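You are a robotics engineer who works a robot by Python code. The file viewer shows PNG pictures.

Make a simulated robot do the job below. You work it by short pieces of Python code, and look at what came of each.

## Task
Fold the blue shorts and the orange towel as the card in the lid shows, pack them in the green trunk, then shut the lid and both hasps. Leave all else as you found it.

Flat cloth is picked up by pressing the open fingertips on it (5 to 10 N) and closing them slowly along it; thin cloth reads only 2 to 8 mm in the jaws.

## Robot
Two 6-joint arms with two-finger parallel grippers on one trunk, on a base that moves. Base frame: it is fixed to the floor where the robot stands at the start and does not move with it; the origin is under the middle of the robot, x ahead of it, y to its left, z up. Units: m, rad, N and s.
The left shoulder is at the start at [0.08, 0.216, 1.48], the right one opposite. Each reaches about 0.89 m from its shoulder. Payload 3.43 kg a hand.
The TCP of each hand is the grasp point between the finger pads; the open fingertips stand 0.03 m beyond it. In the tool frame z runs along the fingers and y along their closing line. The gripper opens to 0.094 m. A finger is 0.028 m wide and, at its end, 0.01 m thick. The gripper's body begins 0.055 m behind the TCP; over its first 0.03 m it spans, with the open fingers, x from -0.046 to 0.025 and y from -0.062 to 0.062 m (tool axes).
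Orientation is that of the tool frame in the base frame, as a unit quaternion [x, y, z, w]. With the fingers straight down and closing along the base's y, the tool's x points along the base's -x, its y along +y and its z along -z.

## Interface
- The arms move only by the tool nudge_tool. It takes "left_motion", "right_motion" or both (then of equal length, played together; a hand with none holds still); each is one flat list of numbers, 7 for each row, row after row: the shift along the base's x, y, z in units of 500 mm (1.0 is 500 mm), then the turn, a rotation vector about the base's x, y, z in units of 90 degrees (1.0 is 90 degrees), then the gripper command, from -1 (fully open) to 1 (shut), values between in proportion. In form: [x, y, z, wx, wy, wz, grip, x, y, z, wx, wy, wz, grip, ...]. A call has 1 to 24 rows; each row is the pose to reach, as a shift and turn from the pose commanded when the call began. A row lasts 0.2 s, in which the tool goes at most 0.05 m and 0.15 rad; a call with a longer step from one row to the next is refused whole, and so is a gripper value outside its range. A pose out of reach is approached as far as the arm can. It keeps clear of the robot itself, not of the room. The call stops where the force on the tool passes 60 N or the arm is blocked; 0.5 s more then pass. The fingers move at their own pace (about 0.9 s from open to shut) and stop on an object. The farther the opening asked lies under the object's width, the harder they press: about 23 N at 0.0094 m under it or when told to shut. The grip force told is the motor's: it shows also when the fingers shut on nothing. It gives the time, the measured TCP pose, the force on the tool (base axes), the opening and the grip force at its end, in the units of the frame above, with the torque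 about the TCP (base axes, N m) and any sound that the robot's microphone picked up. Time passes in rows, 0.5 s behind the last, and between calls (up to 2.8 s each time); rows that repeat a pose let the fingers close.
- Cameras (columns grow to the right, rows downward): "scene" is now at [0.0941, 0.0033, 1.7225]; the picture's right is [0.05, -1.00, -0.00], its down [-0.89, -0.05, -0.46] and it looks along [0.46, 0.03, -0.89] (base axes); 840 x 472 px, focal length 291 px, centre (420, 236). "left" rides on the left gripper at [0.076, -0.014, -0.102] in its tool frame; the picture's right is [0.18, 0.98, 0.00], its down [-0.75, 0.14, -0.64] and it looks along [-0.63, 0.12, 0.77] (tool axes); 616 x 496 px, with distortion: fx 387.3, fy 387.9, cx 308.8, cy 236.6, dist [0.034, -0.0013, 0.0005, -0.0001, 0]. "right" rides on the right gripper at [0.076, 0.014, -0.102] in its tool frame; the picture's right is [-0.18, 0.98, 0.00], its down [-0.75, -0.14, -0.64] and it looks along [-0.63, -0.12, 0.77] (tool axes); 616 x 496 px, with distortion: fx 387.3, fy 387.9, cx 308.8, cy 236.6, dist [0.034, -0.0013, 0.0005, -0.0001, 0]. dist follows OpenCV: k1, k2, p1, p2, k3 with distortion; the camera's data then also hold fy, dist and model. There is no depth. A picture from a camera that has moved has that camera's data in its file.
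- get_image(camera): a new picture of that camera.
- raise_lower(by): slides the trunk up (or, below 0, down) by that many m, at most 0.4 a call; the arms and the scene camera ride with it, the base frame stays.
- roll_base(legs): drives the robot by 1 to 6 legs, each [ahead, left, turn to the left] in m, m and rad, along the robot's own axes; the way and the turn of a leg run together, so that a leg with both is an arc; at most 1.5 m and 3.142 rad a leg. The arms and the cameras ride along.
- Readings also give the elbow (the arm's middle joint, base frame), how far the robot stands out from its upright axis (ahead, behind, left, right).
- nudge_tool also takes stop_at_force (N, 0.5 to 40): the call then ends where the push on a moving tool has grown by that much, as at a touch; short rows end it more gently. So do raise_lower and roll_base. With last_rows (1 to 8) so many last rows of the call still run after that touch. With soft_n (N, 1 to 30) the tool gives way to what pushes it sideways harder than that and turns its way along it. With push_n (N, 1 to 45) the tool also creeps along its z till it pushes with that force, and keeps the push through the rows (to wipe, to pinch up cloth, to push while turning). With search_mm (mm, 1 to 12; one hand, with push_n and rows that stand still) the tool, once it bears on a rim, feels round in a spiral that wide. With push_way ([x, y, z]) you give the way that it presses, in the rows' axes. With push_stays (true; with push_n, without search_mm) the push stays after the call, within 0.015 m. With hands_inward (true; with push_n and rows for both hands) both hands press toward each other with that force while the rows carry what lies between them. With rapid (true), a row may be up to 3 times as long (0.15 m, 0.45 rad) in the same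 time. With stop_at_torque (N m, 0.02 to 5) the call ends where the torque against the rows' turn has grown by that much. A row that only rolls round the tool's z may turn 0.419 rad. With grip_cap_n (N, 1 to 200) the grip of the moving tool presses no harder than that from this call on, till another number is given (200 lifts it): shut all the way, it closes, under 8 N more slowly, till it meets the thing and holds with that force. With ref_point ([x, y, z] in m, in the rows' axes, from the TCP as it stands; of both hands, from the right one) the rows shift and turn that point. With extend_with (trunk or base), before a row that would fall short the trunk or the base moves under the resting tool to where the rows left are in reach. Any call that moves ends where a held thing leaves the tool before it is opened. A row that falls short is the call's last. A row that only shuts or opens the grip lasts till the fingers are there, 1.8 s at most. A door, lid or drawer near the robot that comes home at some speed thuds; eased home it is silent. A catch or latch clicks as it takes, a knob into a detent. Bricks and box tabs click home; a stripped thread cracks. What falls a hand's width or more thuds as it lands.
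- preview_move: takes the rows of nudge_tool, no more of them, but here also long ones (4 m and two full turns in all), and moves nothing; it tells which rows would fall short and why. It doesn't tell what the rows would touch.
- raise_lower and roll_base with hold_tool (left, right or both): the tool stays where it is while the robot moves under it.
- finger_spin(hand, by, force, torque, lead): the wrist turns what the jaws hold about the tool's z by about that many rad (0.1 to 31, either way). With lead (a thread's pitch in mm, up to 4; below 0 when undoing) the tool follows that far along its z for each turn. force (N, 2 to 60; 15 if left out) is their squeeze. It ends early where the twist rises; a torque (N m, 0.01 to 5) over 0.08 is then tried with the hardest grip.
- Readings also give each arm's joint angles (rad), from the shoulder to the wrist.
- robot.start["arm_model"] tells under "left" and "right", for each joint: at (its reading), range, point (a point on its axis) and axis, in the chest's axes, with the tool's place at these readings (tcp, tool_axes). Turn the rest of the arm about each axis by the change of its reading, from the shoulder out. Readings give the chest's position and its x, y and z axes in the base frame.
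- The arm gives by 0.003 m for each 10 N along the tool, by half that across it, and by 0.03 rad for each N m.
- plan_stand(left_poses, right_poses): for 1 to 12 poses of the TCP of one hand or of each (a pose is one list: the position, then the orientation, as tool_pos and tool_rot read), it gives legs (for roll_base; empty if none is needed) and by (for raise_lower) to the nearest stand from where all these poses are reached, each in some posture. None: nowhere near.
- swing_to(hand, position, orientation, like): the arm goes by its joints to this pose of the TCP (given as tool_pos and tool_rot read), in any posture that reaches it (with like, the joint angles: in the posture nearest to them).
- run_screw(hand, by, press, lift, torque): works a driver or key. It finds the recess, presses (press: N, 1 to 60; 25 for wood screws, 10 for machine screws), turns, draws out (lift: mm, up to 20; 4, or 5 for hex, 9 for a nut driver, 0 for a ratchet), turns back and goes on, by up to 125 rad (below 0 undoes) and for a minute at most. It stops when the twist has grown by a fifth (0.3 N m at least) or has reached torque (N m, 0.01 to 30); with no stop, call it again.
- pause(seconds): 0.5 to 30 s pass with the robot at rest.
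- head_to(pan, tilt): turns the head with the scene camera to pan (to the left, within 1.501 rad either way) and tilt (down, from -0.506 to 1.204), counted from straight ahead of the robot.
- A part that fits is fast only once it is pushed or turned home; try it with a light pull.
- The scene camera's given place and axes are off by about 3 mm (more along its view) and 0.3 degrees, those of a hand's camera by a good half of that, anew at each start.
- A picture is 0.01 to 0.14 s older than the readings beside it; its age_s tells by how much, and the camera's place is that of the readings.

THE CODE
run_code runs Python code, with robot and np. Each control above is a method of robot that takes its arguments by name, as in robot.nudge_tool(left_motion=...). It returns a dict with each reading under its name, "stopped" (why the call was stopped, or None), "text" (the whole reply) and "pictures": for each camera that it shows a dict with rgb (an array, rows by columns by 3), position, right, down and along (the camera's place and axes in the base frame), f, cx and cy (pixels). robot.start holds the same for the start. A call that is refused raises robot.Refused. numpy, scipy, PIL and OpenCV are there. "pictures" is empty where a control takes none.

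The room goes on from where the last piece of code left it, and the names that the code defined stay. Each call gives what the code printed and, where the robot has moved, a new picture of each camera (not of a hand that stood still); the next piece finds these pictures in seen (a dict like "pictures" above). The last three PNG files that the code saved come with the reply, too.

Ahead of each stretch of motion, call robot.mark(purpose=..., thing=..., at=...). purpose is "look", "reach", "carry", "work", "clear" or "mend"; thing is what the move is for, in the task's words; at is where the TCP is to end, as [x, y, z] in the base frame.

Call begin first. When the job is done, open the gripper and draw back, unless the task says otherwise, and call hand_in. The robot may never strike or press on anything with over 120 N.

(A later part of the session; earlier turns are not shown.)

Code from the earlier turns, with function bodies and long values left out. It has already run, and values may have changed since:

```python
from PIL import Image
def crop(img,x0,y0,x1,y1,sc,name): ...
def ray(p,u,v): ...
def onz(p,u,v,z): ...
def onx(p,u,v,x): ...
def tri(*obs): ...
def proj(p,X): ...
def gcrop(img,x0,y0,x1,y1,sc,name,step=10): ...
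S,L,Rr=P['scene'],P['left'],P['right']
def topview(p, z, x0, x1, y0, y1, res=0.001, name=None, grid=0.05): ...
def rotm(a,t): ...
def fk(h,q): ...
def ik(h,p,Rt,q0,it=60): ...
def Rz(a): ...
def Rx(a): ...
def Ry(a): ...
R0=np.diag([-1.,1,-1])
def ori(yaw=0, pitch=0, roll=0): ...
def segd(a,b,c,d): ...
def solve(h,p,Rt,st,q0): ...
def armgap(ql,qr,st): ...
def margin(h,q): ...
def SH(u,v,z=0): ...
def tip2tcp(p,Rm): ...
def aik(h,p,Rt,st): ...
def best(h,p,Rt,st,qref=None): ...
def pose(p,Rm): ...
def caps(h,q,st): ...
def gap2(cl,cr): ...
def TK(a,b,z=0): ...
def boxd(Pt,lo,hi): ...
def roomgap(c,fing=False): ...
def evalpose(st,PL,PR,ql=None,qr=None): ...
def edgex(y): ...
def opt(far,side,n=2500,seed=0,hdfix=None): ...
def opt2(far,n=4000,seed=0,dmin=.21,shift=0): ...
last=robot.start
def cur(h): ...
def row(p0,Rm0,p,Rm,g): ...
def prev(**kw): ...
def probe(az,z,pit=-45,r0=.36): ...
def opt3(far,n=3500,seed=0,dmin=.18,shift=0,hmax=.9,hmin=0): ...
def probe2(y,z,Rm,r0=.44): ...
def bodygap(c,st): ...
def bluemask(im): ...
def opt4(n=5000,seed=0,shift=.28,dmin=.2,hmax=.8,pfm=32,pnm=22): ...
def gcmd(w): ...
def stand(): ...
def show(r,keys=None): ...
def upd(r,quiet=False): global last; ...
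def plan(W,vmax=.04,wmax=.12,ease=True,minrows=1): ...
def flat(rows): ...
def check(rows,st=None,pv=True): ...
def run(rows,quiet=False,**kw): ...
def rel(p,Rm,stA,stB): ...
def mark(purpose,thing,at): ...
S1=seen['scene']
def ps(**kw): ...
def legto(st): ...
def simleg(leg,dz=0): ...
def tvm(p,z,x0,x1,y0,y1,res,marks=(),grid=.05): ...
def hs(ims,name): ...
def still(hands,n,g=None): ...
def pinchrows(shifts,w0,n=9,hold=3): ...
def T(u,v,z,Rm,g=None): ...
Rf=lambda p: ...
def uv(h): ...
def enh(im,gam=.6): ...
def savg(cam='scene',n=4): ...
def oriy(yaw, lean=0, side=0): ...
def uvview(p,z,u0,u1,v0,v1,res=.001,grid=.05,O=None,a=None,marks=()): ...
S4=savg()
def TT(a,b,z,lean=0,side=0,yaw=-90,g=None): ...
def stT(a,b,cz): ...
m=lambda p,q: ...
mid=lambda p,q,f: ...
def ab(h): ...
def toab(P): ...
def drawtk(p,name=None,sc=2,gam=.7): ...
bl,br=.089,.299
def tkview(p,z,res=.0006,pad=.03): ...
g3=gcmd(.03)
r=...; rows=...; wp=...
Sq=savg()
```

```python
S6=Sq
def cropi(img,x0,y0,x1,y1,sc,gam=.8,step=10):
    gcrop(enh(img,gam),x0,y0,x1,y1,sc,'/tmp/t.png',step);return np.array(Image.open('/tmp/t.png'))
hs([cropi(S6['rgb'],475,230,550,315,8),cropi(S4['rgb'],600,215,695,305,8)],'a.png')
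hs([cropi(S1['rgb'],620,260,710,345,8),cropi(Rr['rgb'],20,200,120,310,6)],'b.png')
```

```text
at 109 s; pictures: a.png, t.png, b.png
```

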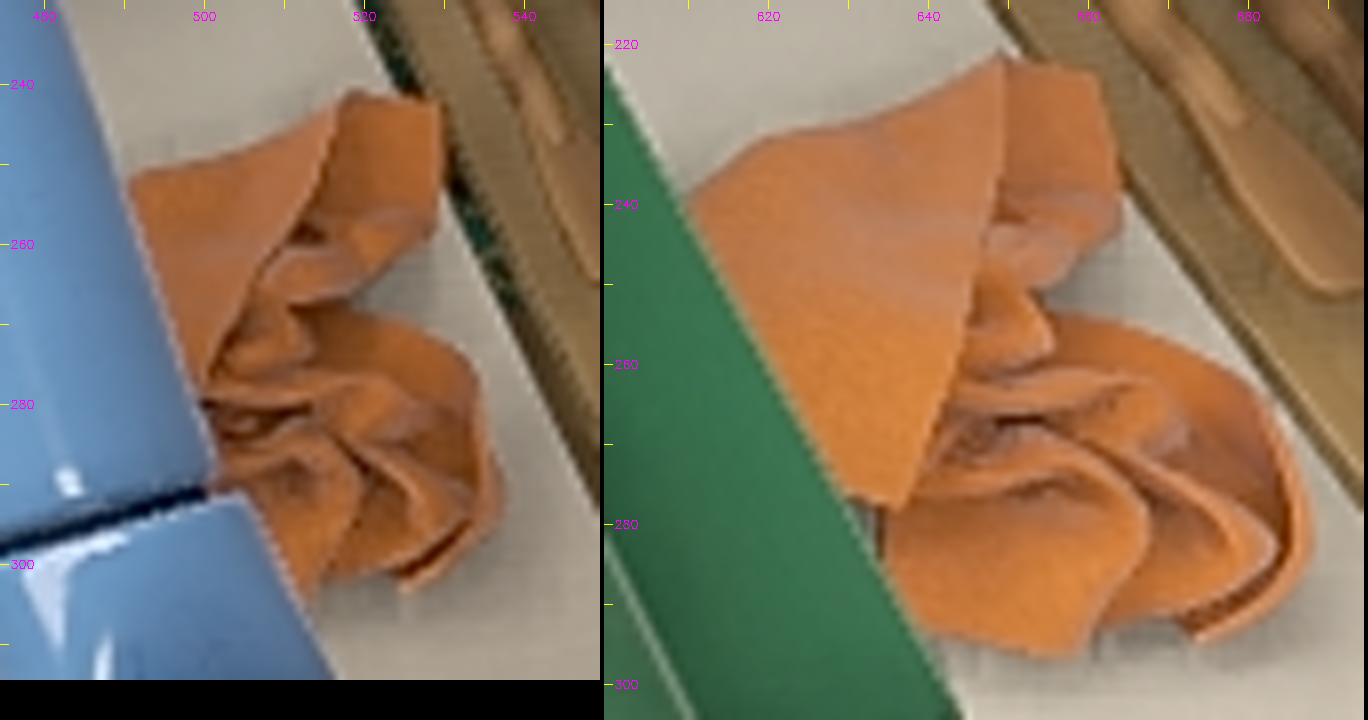

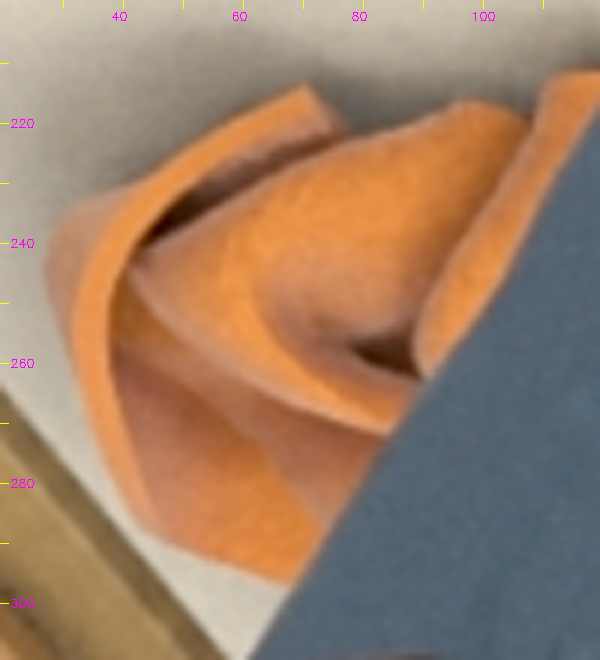

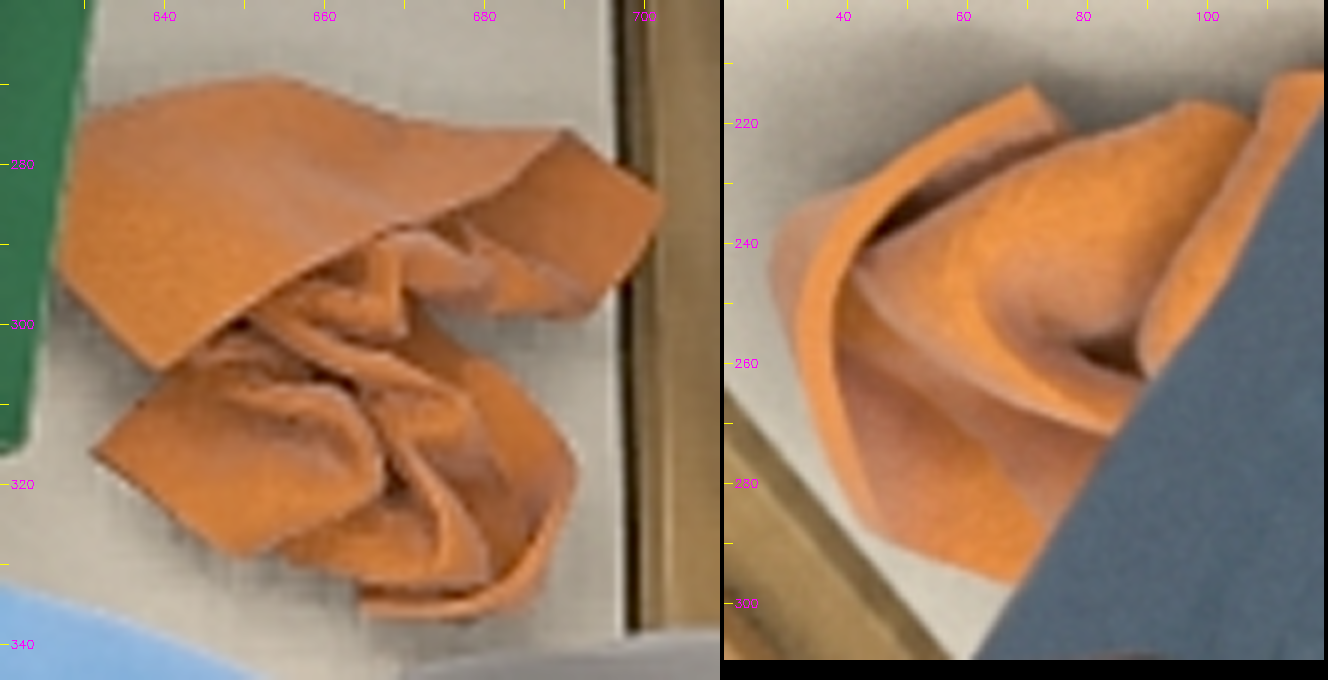

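```python
print('c1',tri((S1,639.7,305.5),(S4,636.5,277.8)))
print('fold far',tri((S1,690,275.7),(S4,649.5,221.5),(S6,518,240.5)))
print('far right',tri((S1,702.3,285),(S4,660.5,223.5),(S6,529,242.5)))
print('near flap',tri((S1,650,329),(S4,658.5,296.5)))
print('curl',tri((S1,664.5,335),(S4,673.5,294.5),(Rr,71,214),(S6,524.5,303)))
print(onz(S1,631,316,.81),onz(S1,626.5,293.5,.82))
Image.fromarray(np.hstack([topview(S1,.82,.38,.75,-.78,-.4,.0006),topview(S6,.82,.38,.75,-.78,-.4,.0006)])).save('a.png')
```

```text
c1 (array([ 0.5274, -0.5306,  0.8314]), [0.00028813778095082896, 0.0002881377809508971])
fold far (array([ 0.6885, -0.6884,  0.8273]), [0.0016080301838667023, 0.0012758175947640317, 0.0019367269854296417])
far right (array([ 0.68  , -0.7363,  0.8096]), [0.0018325298841254478, 0.0014987284062368753, 0.0009266670570214549])
near flap (array([ 0.4711, -0.5716,  0.8131]), [0.0006784675230698965, 0.0006784675230701178])
curl (array([ 0.4661, -0.6113,  0.8151]), [0.0008029505862010056, 0.0005931267028423565, 0.00148165224267542, 0.0009024932755731114])
[ 0.4946 -0.5192  0.81  ] [ 0.5597 -0.4983  0.82  ]
at 109 s; pictures: a.png
```

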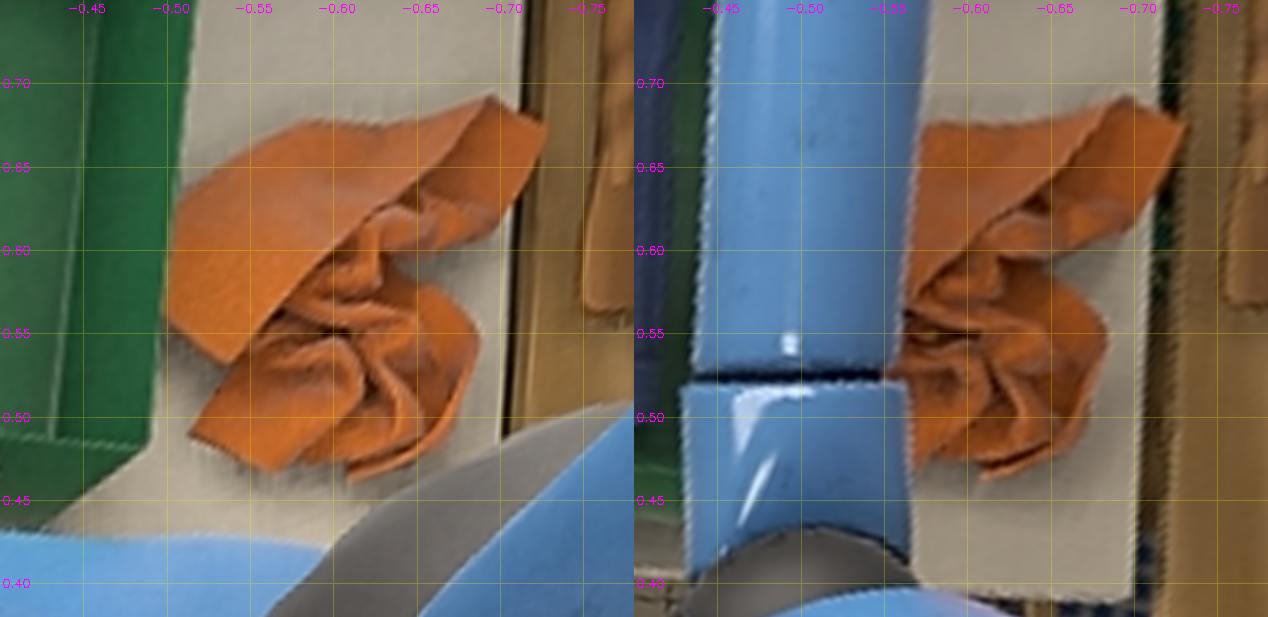

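```python
hs([cropi(S6['rgb'],495,110,600,230,6),cropi(S4['rgb'],605,65,720,190,6)],'a.png')
print('top',tri((S6,532,132),(S4,688,86),(S,683,101)))
print('mid',tri((S6,521,169),(S4,648,137),(S,645,142)))
print('low',tri((S6,510,198),(S4,620,174),(S,617,172.5)))
```

```text
top (array([ 0.9292, -0.7683,  1.1136]), [0.0028744644840626027, 0.002521183671495681, 0.003075942248908919])
mid (array([ 0.9382, -0.7835,  0.9335]), [0.0028068438781175538, 0.0013613482626785253, 0.0038140090552915415])
low (array([ 0.9263, -0.774 ,  0.7768]), [0.004420291339024846, 0.001172795556302481, 0.005380701374492686])
at 109 s; pictures: t.png, a.png
```

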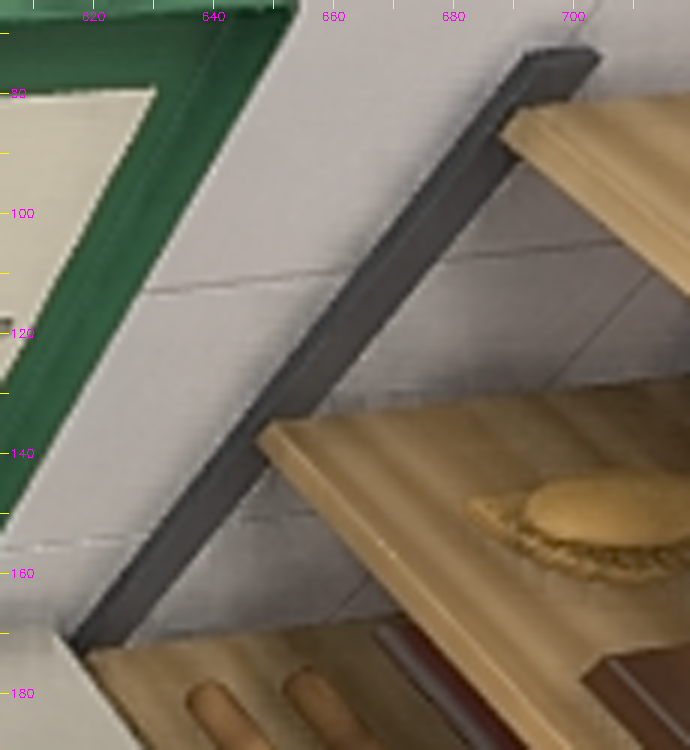

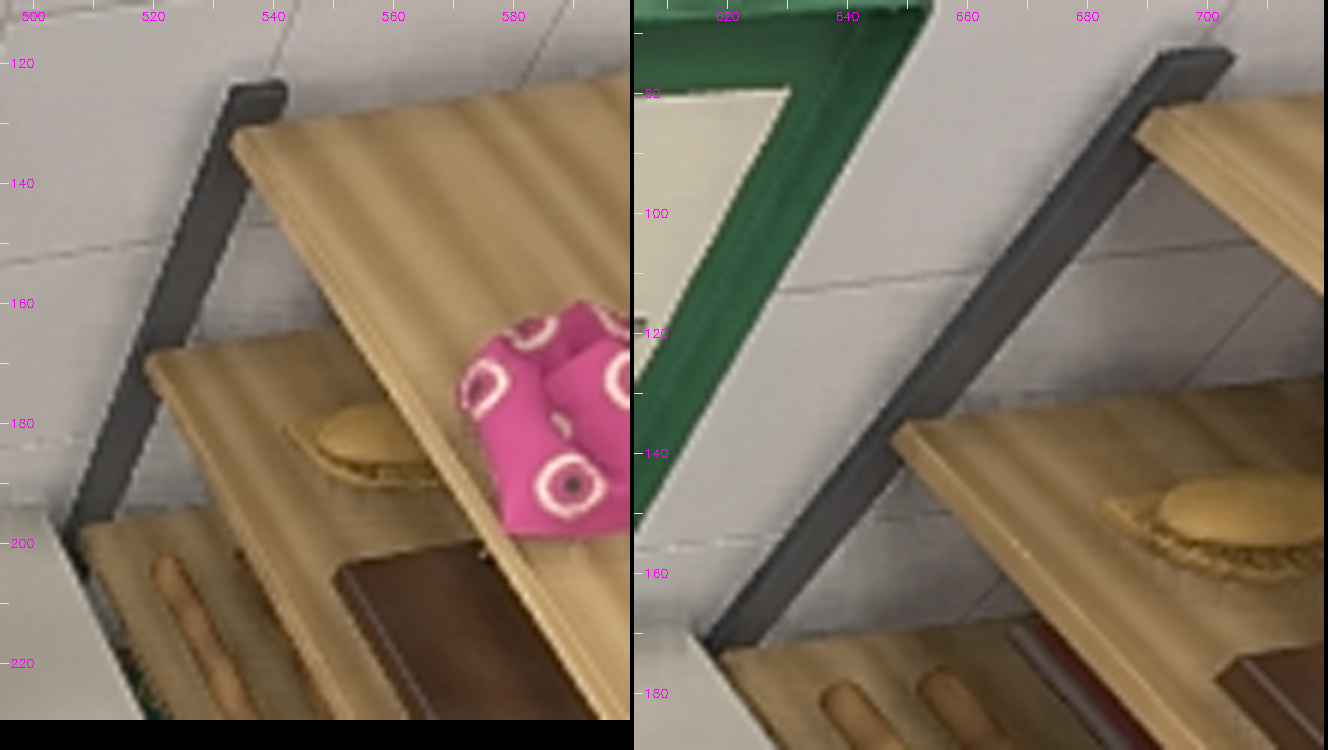

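```python
c1=np.array([0.5274,-0.5306,0.8314])
Rh=ori(-6,8)
rows=plan({'right':[([.60,-.49,1.03],ori(-45,10),None),([.515,-.555,.985],Rh,gcmd(.055))],'left':[([.62,-.08,1.04],ori(-96,0,-10),None),([.54,.05,1.05],ori(-96,10,0),gcmd(.07))]});check(rows)
mark('reach','orange towel',c1+[0.02,0,.02])
r=run(rows)
R7=savg('right');Image.fromarray(enh(R7['rgb'],.85)).resize((1232,992),Image.LANCZOS).save('a.png')
```

```text
rows 15 room L (0.047, 'lid', 'body', '0') R (0.047, 'lid', 'body', '0') arms (0.078, 'wrist', 'cam', '0') margin {'left': -1.0, 'right': 0.19} jump 0.17
preview: left hand would fall short: row 7, 8, 9, 10, 11, 12, 13, 14, 15 (row 7: joint 5 at its end (1 is at the shoulder); short by 0.008 m and 0.017 rad; no clear posture reaches the last pose from here; it does with the base 0.141 m ahead and 0.141 to the left; it does with the tool turned by [0.157, -0.192, 0.035] rad about the base axes; with extend_with the robot looks for a place from which the rows are in reach)
t=111.3 stopped=None st=[ 0.136 -0.167 -0.112  1.5  ]
 l p=[ 0.6405 -0.1068  1.0349] z=[-0.07  0.01 -1.  ] F=[0.2, 1.3, -0.1] w=0.0300 gf=0.0
 r p=[ 0.6161 -0.4736  1.0299] z=[ 0.14 -0.1  -0.98] F=[-0.5, -0.3, 0.1] w=0.0300 gf=0.0
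left hand out of reach, approached as far as the arm can: row 7 (row 7: joint 5 at its end (1 is at the shoulder); short by 0.008 m and 0.017 rad) |left joints allow a turn about the tool's z of: [1.571, -4.189] |right joints allow a turn about the tool's z of: [2.094, -3.665] |stops so far: 2
at 111 s; pictures: scene, right, left, a.png
```

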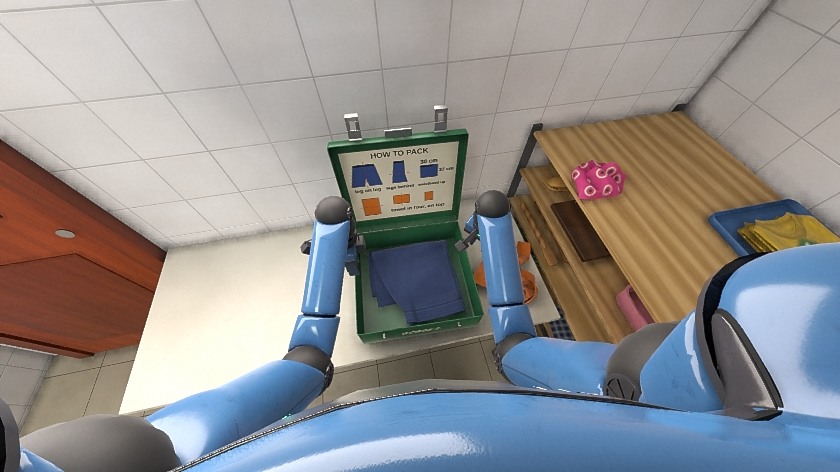

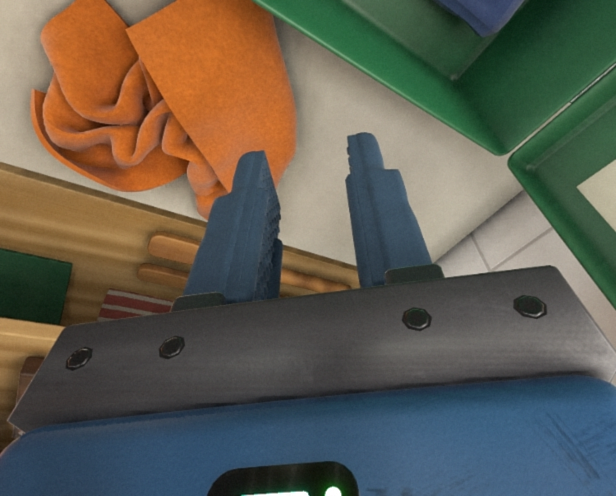

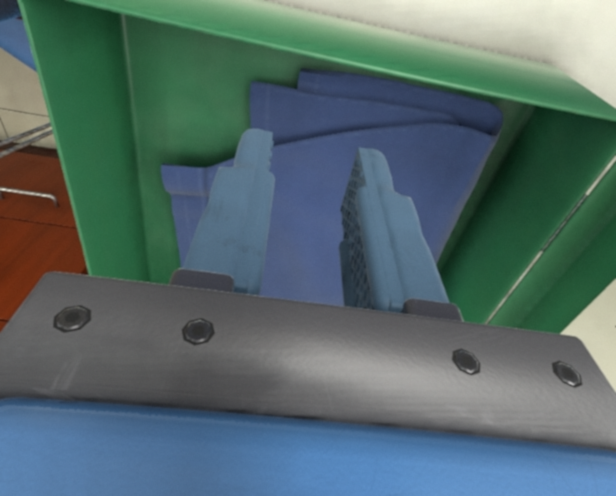

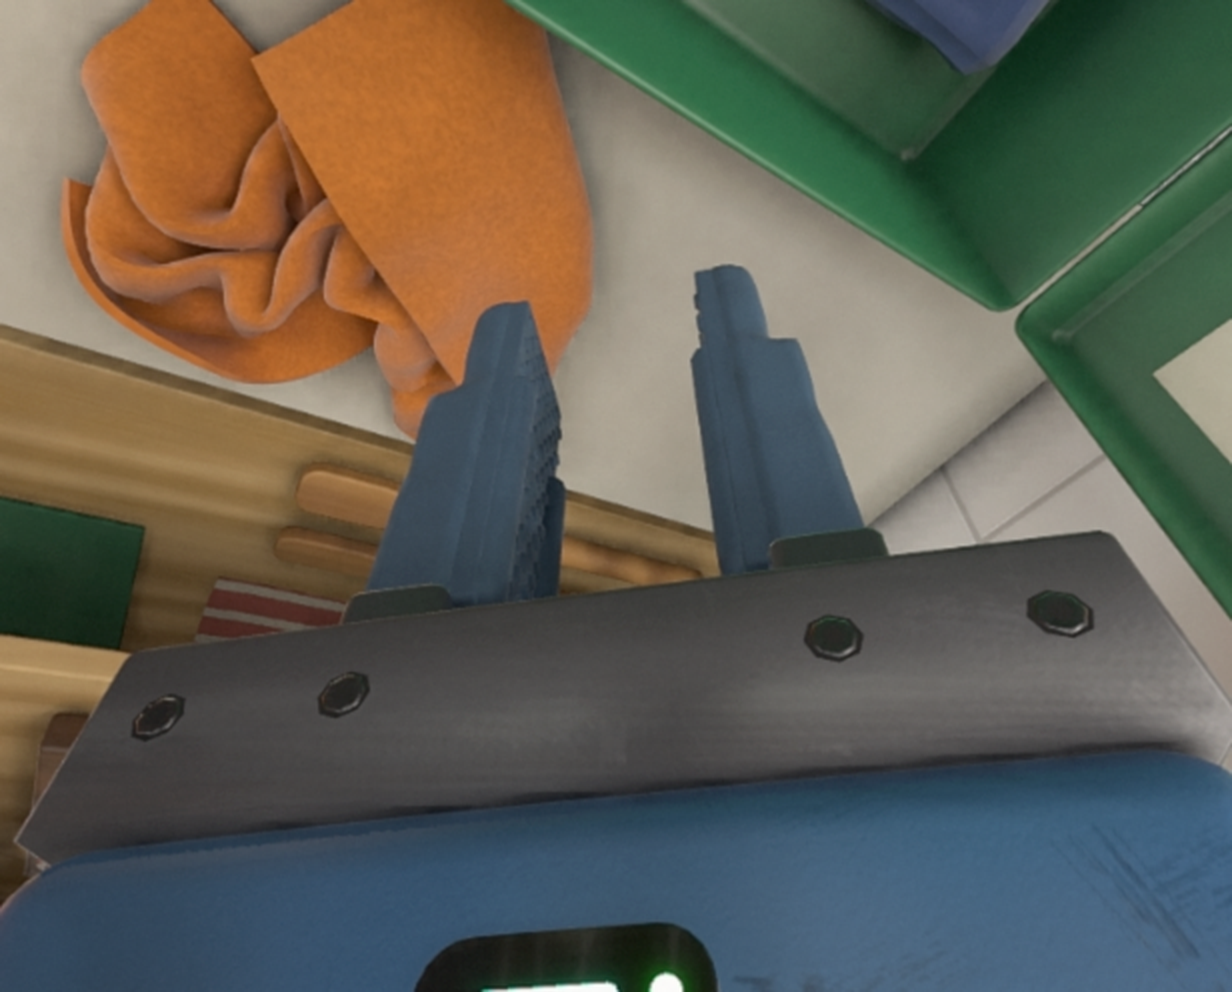

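```python
print('c1',tri((S1,639.7,305.5),(S4,636.5,277.8),(R7,126,29)))
print('curl',tri((S1,664.5,335),(Rr,71,214),(R7,33,90)))
print('near flap rounded',tri((S1,650,329),(R7,42,28)))
S7=savg()
hs([tkview(S7,.82),topview(R7,.83,.42,.72,-.72,-.44,.0005)],'a.png')
def go(rows,**kw):
    check(rows,pv=False);n=len(next(iter(rows.values())));k=int(np.ceil(n/24));sub={h:(r[::-1][::k])[::-1] for h,r in rows.items()}
    t=robot.preview_move(**flat(sub))['text']
    if 'every row is in reach' not in t:print('NOT RUN:',t);return None
    return run(rows,**kw)
def O(yaw,lean=0,side=0,az=0):return Rz(np.radians(az))@Ry(-np.radians(lean))@Rx(np.radians(side))@Rz(np.radians(yaw))@R0
def TP(p,Rm,g=None):return (tip2tcp(p,Rm),Rm,g)
Rs=O(90,50)
rows=plan({'right':[TP([.56,-.52,.97],O(20,25),gcmd(.04)),TP([.505,-.525,.872],Rs,gcmd(.05))],'left':[([.61,-.02,1.03],O(-90,14),None),([.56,.08,1.03],O(-90,25),gcmd(.07))]});check(rows)
```

```text
c1 (array([ 0.5278, -0.5321,  0.8302]), [0.0006534965814198713, 0.0005744832309362816, 0.0009744187410710156])
curl (array([ 0.4677, -0.6155,  0.8114]), [0.0014397401473577951, 0.0010788697776928308, 0.0018537102128609215])
near flap rounded (array([ 0.4725, -0.5698,  0.8104]), [0.003559518346865828, 0.0035595183468659203])
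rows 23 room L (0.089, 'lid', 'body', '0') R (0.045, 'tkF', 'body', '19') arms (0.235, 'upper', 'upper', '22') margin {'left': 0.01, 'right': 0.16} jump 0.26
preview: right hand would fall short: row 18, 19, 20, 21, 22, 23 (row 18: the arm would meet the robot's body; short by 0.009 m and 0.087 rad; no clear posture reaches the last pose from here; it does with the base 0.0 m ahead and 0.1 to the left; it does with the tool turned by [-0.332, 0.0, -0.401] rad about the base axes; with extend_with the robot looks for a place from which the rows are in reach)
at 111 s; pictures: scene, a.png
```

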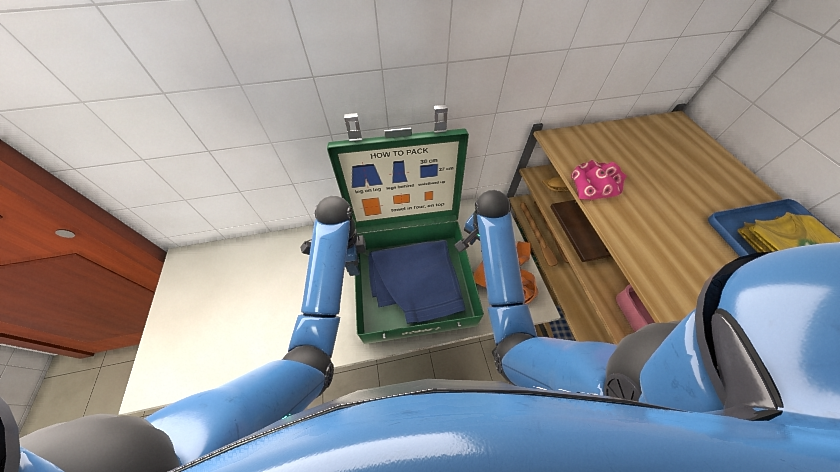

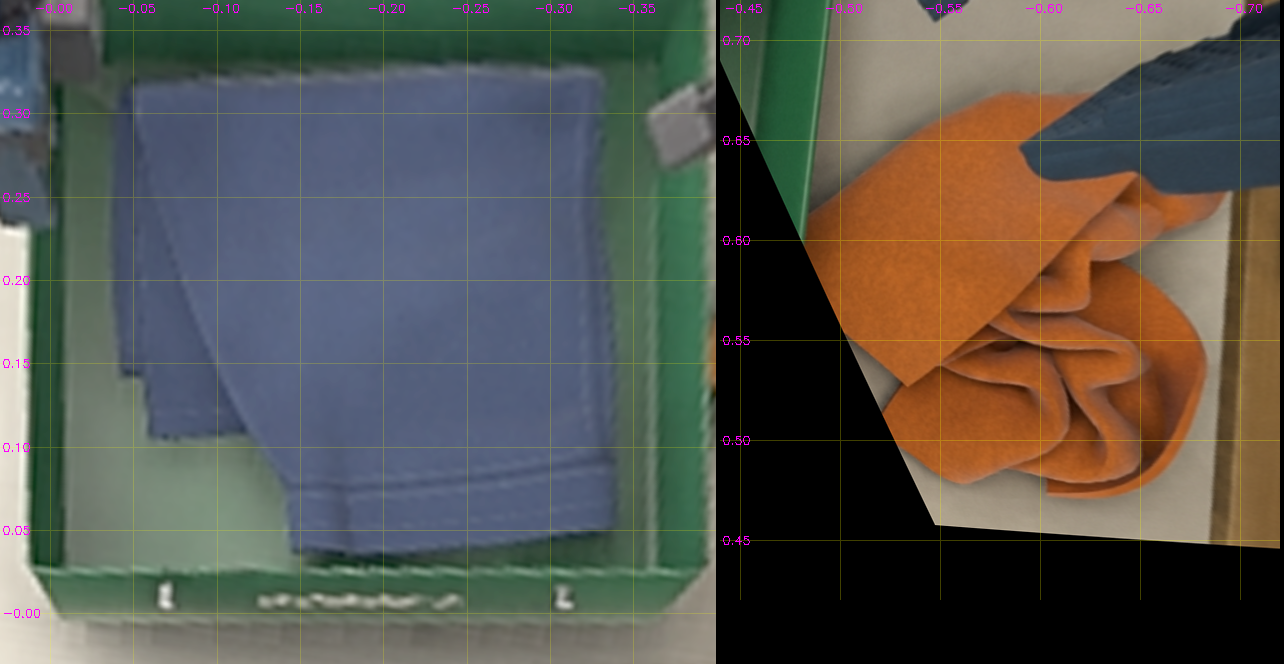

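```python
for ln,az in((45,0),(45,12),(50,15),(40,0),(42,8),(50,25)):
    Rs=O(90,ln,0,az);d=Rz(np.radians(az))[:,0];tg=np.array([.557,-.525,.837])
    ps_=[TP([.56,-.52,.97],O(20,25)),TP(tg-d*.045+[0,0,.03],Rs),TP(tg-d*.027,Rs),TP(tg,Rs)]
    print(ln,az,prev(right=[(p,Rm) for p,Rm,g in ps_])['text'][:110],[best('right',p,Rm,stand(),np.array(last['right_joint angles']))[0].round(2) for p,Rm,g in ps_[1:2]])
```

```text
45 0 right hand would fall short: row 2, 3 (row 2: the arm would meet the robot's body; short by 0.039 m and 0.401  [array([ 0.61, -0.36,  0.  ,  1.68,  0.7 , -0.81, -2.65])]
45 12 right hand would fall short: row 2, 3 (row 2: the arm would meet the robot's body; short by 0.046 m and 0.541  [array([ 0.73, -0.27,  0.  ,  1.62,  0.79, -1.05, -2.93])]
50 15 right hand would fall short: row 2, 3, 4 (row 2: the arm would meet the robot's body; short by 0.059 m and 0.7 [array([ 0.81, -0.25,  0.  ,  1.54, -2.22,  1.1 ,  0.03])]
40 0 right hand would fall short: row 2 (row 2: the arm would meet the robot's body; short by 0.024 m and 0.244 rad [array([ 0.56, -0.34,  0.  ,  1.72,  0.55, -0.87, -2.5 ])]
42 8 right hand would fall short: row 2 (row 2: the arm would meet the robot's body; short by 0.036 m and 0.401 rad [array([ 0.67, -0.3 ,  0.  ,  1.66,  0.69, -0.99, -2.77])]
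50 25 right hand would fall short: row 2, 3, 4 (row 2: joint 6 at its end (1 is at the shoulder); short by 0.013 m a [array([ 0.85, -0.15,  0.  ,  1.46, -2.23,  1.27, -0.09])]
at 111 s; pictures: scene
```

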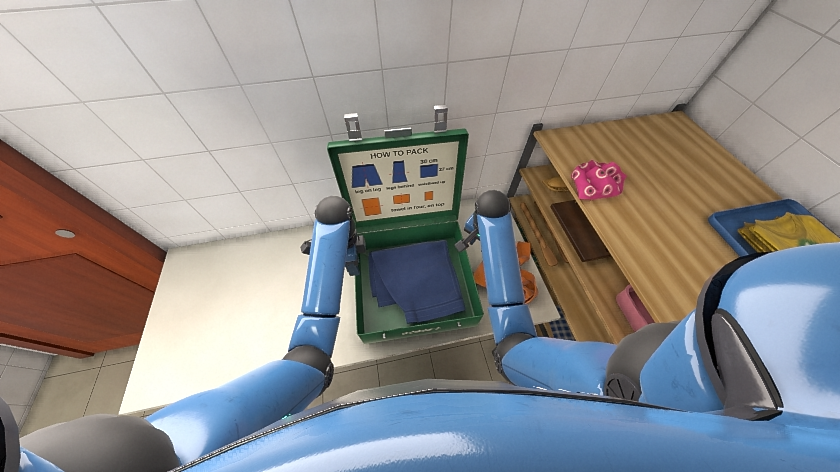

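```python
s=stand()
for st in((.09,-.10,-.11,1.5),(.08,-.13,-.11,1.5),(.10,-.05,-.11,1.5),(.136,-.05,-.11,1.5)):
  for ln,az in((48,0),(45,-6)):
    Rs=O(90,ln,0,az);d=Rz(np.radians(az))[:,0];tg=np.array([.557,-.525,.837])
    ps_=[TP([.56,-.52,.97],O(20,25)),TP(tg-d*.045+[0,0,.03],Rs),TP(tg-d*.027,Rs),TP(tg,Rs)]
    q,m=best('right',*ps_[1][:2],st,np.array(last['right_joint angles']))
    print(st,ln,az,prev(right=[rel(p,Rm,st,s) for p,Rm,g in ps_])['text'][:90],q.round(2),roomgap(caps('right',best('right',*ps_[3][:2],st,q)[0],st)))
```

```text
(0.09, -0.1, -0.11, 1.5) 48 0 every row is in reach [ 0.7  -0.16  0.    1.49 -2.34  0.85  0.37] (0.041760589788988306, 'tkR', np.str_('body'))
(0.09, -0.1, -0.11, 1.5) 45 -6 every row is in reach [ 0.62 -0.19  0.    1.55  0.63 -0.78 -2.52] (0.03414938215967714, 'tkR', np.str_('body'))
(0.08, -0.13, -0.11, 1.5) 48 0 every row is in reach [ 0.6  -0.2   0.    1.52 -2.39  0.78  0.46] (0.04176232664312786, 'tkR', np.str_('body'))
(0.08, -0.13, -0.11, 1.5) 45 -6 every row is in reach [ 0.51 -0.22  0.    1.57  0.56 -0.71 -2.39] (0.03416152375589135, 'tkR', np.str_('body'))
(0.1, -0.05, -0.11, 1.5) 48 0 every row is in reach [ 0.84 -0.07  0.    1.4   0.83 -0.95 -2.89] (0.041477113783731215, 'tkR', np.str_('body'))
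(0.1, -0.05, -0.11, 1.5) 45 -6 every row is in reach [ 0.77 -0.11  0.    1.47  0.7  -0.87 -2.67] (0.034136091044586786, 'tkR', np.str_('body'))
(0.136, -0.05, -0.11, 1.5) 48 0 every row is in reach [ 0.94 -0.13  0.    1.46  0.85 -1.02 -2.97] (0.041476532656855344, 'tkR', np.str_('body'))
(0.136, -0.05, -0.11, 1.5) 45 -6 every row is in reach [ 0.87 -0.17  0.    1.53  0.74 -0.93 -2.77] (0.03413383828276775, 'tkR', np.str_('body'))
at 111 s; pictures: scene
```

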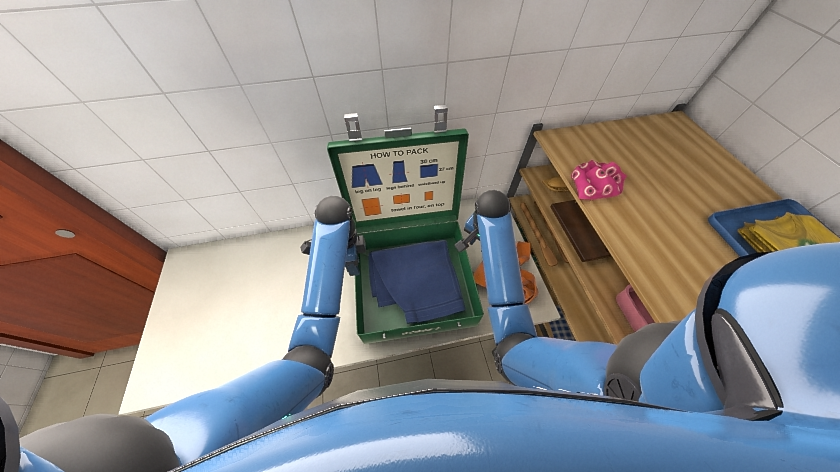

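```python
mark('reach','orange towel',tip2tcp([.557,-.525,.837],O(90,48)))
leg=legto((.08,-.115,stand()[2]));print(simleg(leg))
upd(robot.roll_base(legs=[leg]),True)
Rs=O(90,48)
rows=plan({'right':[TP([.54,-.51,.975],O(25,26),gcmd(.04)),TP([.508,-.526,.868],Rs,gcmd(.05))]})
r=go(rows)
R8=savg('right');Image.fromarray(enh(R8['rgb'],.85)).resize((1232,992),Image.LANCZOS).save('a.png')
print(proj(R8,c1))
```

```text
(0.08653540786847311, 'lid', np.str_('body'), 'left', np.float64(0.0))
rows 23 room L (0.155, 'lid', 'body', '0') R (0.047, 'tkF', 'body', '19') arms (0.236, 'body', 'cam', '0') margin {'left': 9.0, 'right': 0.23} jump 0.23
t=118.6 stopped=None st=[ 0.078 -0.115 -0.112  1.5  ]
 l p=[ 0.5827 -0.0554  1.0351] z=[-0.07  0.01 -1.  ] F=[-0.3, 1.3, -1.2] w=0.0300 gf=0.0
 r p=[ 0.4873 -0.5276  0.8862] z=[ 0.74 -0.   -0.67] F=[-2.8, -0.7, -0.9] w=0.0491 gf=0.0
right joints allow a turn about the tool's z of: [5.585, -0.175] |stops so far: 2
[[339.706  120.1616]]
at 119 s; pictures: scene, right, left, a.png
```

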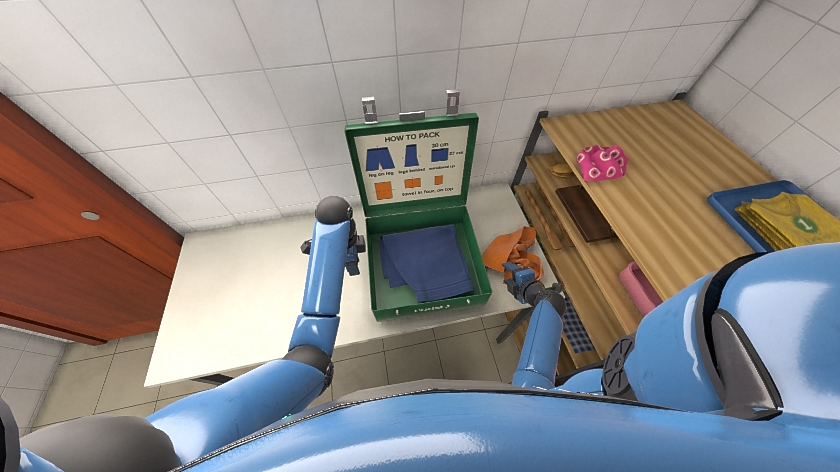

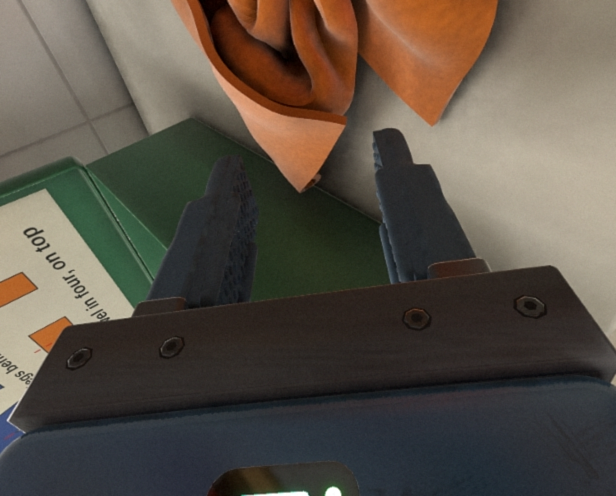

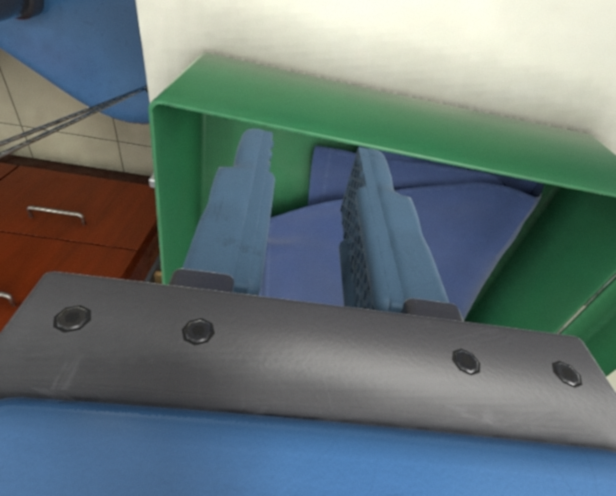

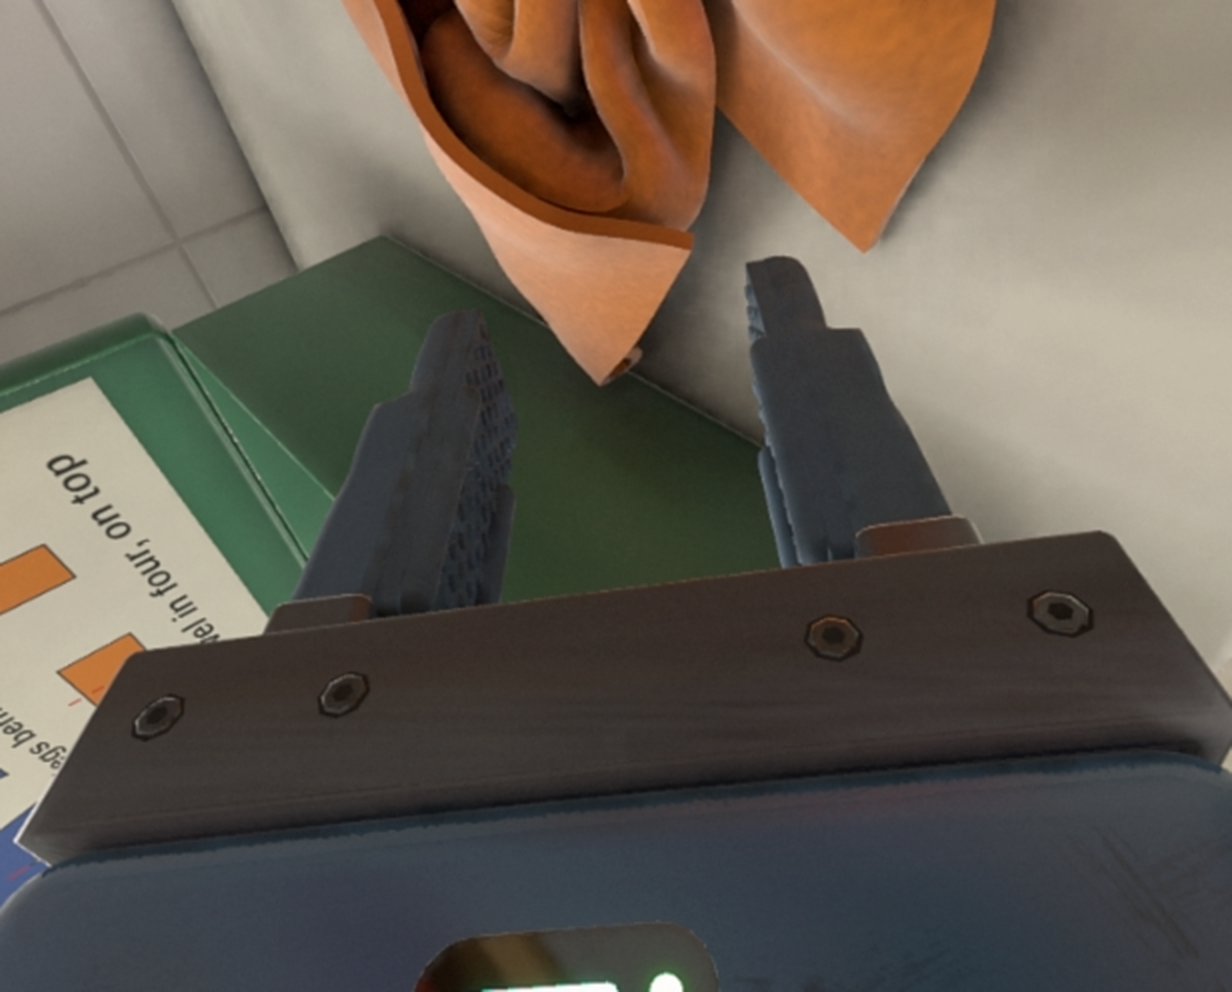

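```python
print(tri((S1,639.7,305.5),(R7,126,29),(R8,346,121)))
print('fold',tri((S1,626.5,293.5),(R8,300,192)))
print('near corner',tri((S1,631,316),(R8,433,125)))
# edge e1: plane from R7 rays
o,d1=ray(R7,126,29);_,d2=ray(R7,165,100);n=np.cross(d1,d2)
for px in((300,111),(260,97),(230,76),(205,40)):
    o2,d=ray(R8,*px);print(px,o2+d*((o-o2)@n)/(d@n))
```

```text
(array([ 0.5269, -0.5312,  0.8307]), [0.0010443418454421797, 0.0017184898505718138, 0.002365815625429933])
fold (array([ 0.5514, -0.4878,  0.8423]), [0.0033712870558591295, 0.0033712870558591152])
near corner (array([ 0.497 , -0.5225,  0.8045]), [3.214676648371813e-05, 3.2146766483586846e-05])
(300, 111) [ 0.5386 -0.5382  0.844 ]
(260, 97) [ 0.5509 -0.5469  0.8547]
(230, 76) [ 0.5615 -0.5567  0.8603]
(205, 40) [ 0.5727 -0.5707  0.8607]
at 119 s; pictures: none, as the robot has not moved
```

```python
Rs=cur('right')[1]
rows=plan({'right':[TP([.528,-.524,.838],Rs),TP([.555,-.524,.839],Rs),TP([.563,-.526,.864],Rs)]},vmax=.012)
r=go(rows)
```

```text
rows 9 room L (0.15, 'lid', 'body', '0') R (0.041, 'tkR', 'body', '5') arms (0.305, 'upper', 'upper', '0') margin {'left': 9.0, 'right': 0.23} jump 0.06
t=120.9 stopped=None st=[ 0.079 -0.115 -0.112  1.5  ]
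 l p=[ 0.5828 -0.0554  1.035 ] z=[-0.07  0.01 -1.  ] F=[-0.3, 1.3, -1.3] w=0.0300 gf=0.1
 r p=[ 0.5406 -0.5262  0.8842] z=[ 0.74 -0.   -0.67] F=[-1.9, -2.4, 0.6] w=0.0491 gf=0.1
right joints allow a turn about the tool's z of: [5.585, -0.349] |stops so far: 2
at 121 s; pictures: scene, right
```

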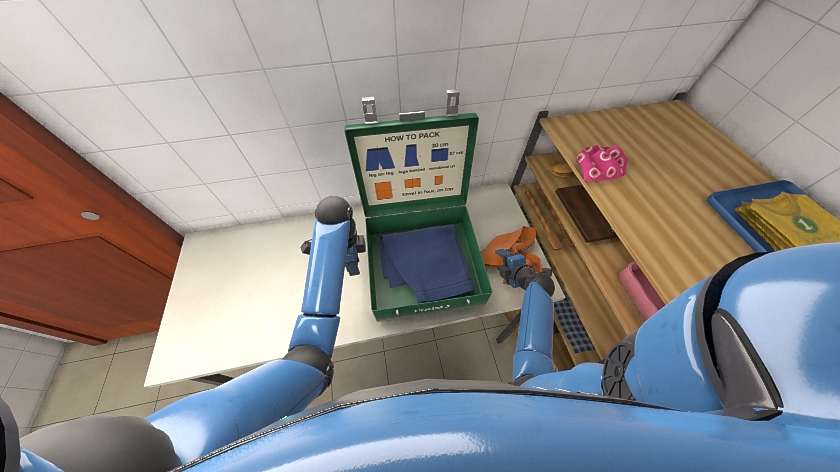

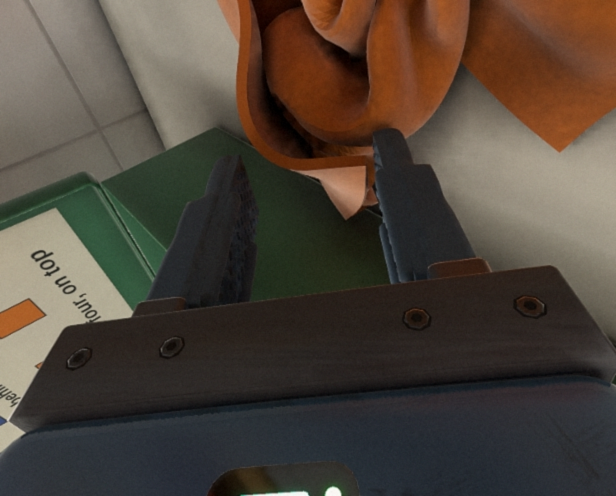

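```python
def LT(p,Rm,w=.05,g=None):return (np.array(p)-.03*Rm[:,2]-w/2*Rm[:,1],Rm,g)
p,Rm=cur('right');print(p+.03*Rm[:,2]+.025*Rm[:,1])
for yw in(90,80,72):
  for ln in(72,80):
    Rm=O(yw,ln);w=LT([.57,-.527,.862],Rm);q,m=best('right',w[0],Rm,stand(),np.array(last['right_joint angles']));print(yw,ln,q.round(2),round(m,2),roomgap(caps('right',q,stand())))
```

```text
[ 0.5462 -0.5263  0.8456]
90 72 [ 0.6  -0.03  0.    1.13 -1.48  0.67 -0.37] 0.7 (0.04490219831484148, 'tkR', np.str_('body'))
90 80 [ 0.62  0.01  0.    0.96 -1.18  0.79 -0.69] 0.46 (0.03272578093010528, 'table', np.str_('body'))
80 72 [ 0.61 -0.03  0.    1.12 -1.49  0.68 -0.2 ] 0.68 (0.04353793067060527, 'tkR', np.str_('body'))
80 80 [ 0.63  0.02  0.    0.95 -1.19  0.8  -0.51] 0.45 (0.03466585881382214, 'table', np.str_('body'))
72 72 [ 0.62 -0.02  0.    1.11 -1.49  0.69 -0.06] 0.67 (0.04179877954894359, 'tkR', np.str_('body'))
72 80 [ 0.64  0.03  0.    0.93 -1.19  0.81 -0.37] 0.43 (0.03650103953022624, 'table', np.str_('body'))
at 121 s; pictures: none, as the robot has not moved
```

```python
rows=plan({'right':[LT([.529,-.525,.8215],Rs),LT([.5455,-.523,.8105],Rs),LT([.550,-.525,.83],Rs),LT([.553,-.528,.862],Rs)]},vmax=.01)
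mark('mend','orange towel',rows['right'][-1][0])
r=go(rows)
```

```text
rows 12 room L (0.15, 'lid', 'body', '0') R (0.038, 'tkR', 'body', '5') arms (0.313, 'upper', 'upper', '2') margin {'left': 9.0, 'right': 0.26} jump 0.04
t=123.6 stopped=None st=[ 0.078 -0.115 -0.112  1.5  ]
 l p=[ 0.5828 -0.0554  1.035 ] z=[-0.07  0.01 -1.  ] F=[-0.2, 1.3, -1.2] w=0.0300 gf=0.0
 r p=[ 0.5472 -0.5273  0.9009] z=[ 0.74 -0.   -0.67] F=[-2.6, -3.0, -1.2] w=0.0491 gf=0.1
right joints allow a turn about the tool's z of: [5.411, -0.349] |stops so far: 2
at 124 s; pictures: scene, right
```

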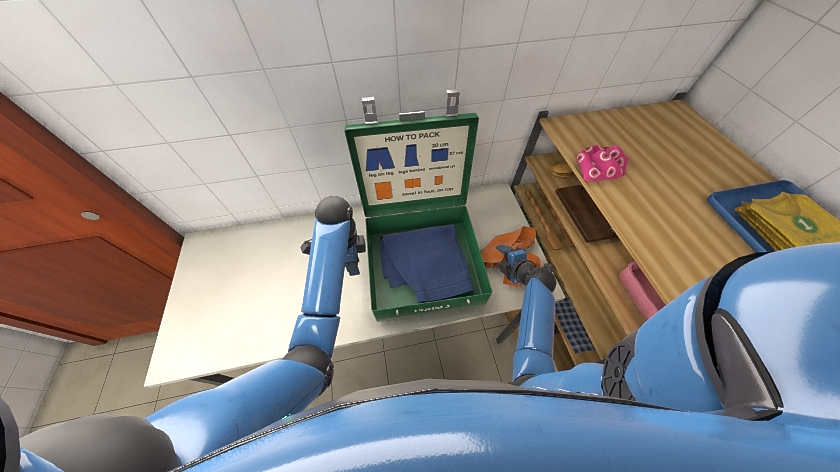

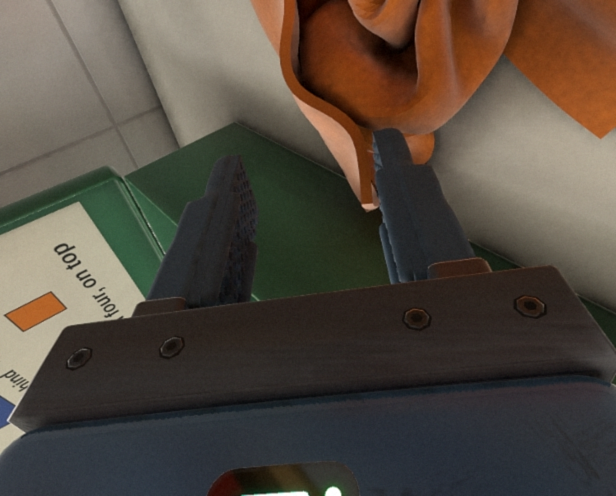

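```python
mark('work','orange towel',cur('right')[0])
r=run(pinchrows({'right':Rs[:,1]*.022},.049,n=5,hold=3))
if last['right_gripper_width']>0.0012:
    rows=plan({'right':[TP([.575,-.535,1.0],O(88,48)),TP([.585,-.53,1.2],O(85,55)),TP([.59,-.50,1.39],O(85,62))]},vmax=.035)
    mark('carry','orange towel',rows['right'][-1][0])
    r=go(rows)
```

```text
t=125.3 stopped=None st=[ 0.078 -0.115 -0.112  1.5  ]
 l p=[ 0.5828 -0.0554  1.035 ] z=[-0.07  0.01 -1.  ] F=[-0.3, 1.3, -1.3] w=0.0300 gf=0.1
 r p=[ 0.5331 -0.5277  0.8841] z=[ 0.74 -0.   -0.67] F=[-4.7, -2.9, -0.2] w=0.0031 gf=6.3
right joints allow a turn about the tool's z of: [5.585, -0.349] |stops so far: 2
rows 17 room L (0.15, 'lid', 'body', '0') R (0.049, 'tkR', 'body', '0') arms (0.312, 'upper', 'upper', '1') margin {'left': 9.0, 'right': 0.1} jump 0.11
t=129.1 stopped=None st=[ 0.079 -0.115 -0.112  1.5  ]
 l p=[ 0.5829 -0.0553  1.0349] z=[-0.07  0.01 -1.  ] F=[-0.3, 1.2, -1.3] w=0.0300 gf=0.1
 r p=[ 0.5632 -0.4995  1.404 ] z=[ 0.88 -0.   -0.47] F=[-2.7, -2.5, -2.5] w=0.0031 gf=6.8
right joints allow a turn about the tool's z of: [4.538, -1.396] |stops so far: 2
at 129 s; pictures: scene, right
```

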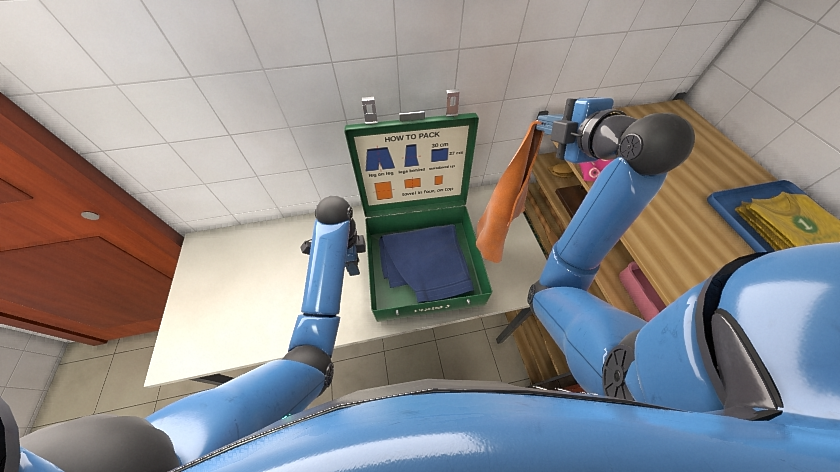

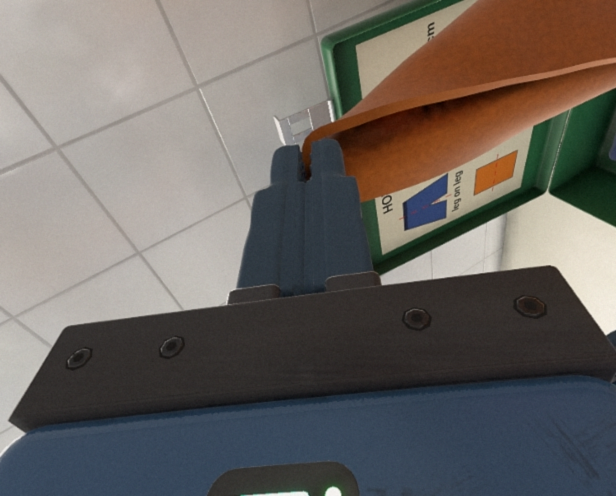

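```python
S9=savg();Image.fromarray(cropi(S9['rgb'],455,105,565,280,6)).save('a.png')
def onvert(p,u,v,xy):
    o,d=ray(p,u,v);t=((np.array(xy)-o[:2])@d[:2])/(d[:2]@d[:2]);return o+d*t
for px in((499,262),(487,258),(477,243),(524,209),(505,232)):print(px,onvert(S9,*px,(.595,-.5)))
```

```text
(499, 262) [ 0.5645 -0.5302  0.8346]
(487, 258) [ 0.5954 -0.4996  0.8237]
(477, 243) [ 0.6244 -0.4591  0.899 ]
(524, 209) [ 0.5663 -0.5286  1.1357]
(505, 232) [ 0.5815 -0.5145  1.0081]
at 135 s; pictures: t.png, a.png
```

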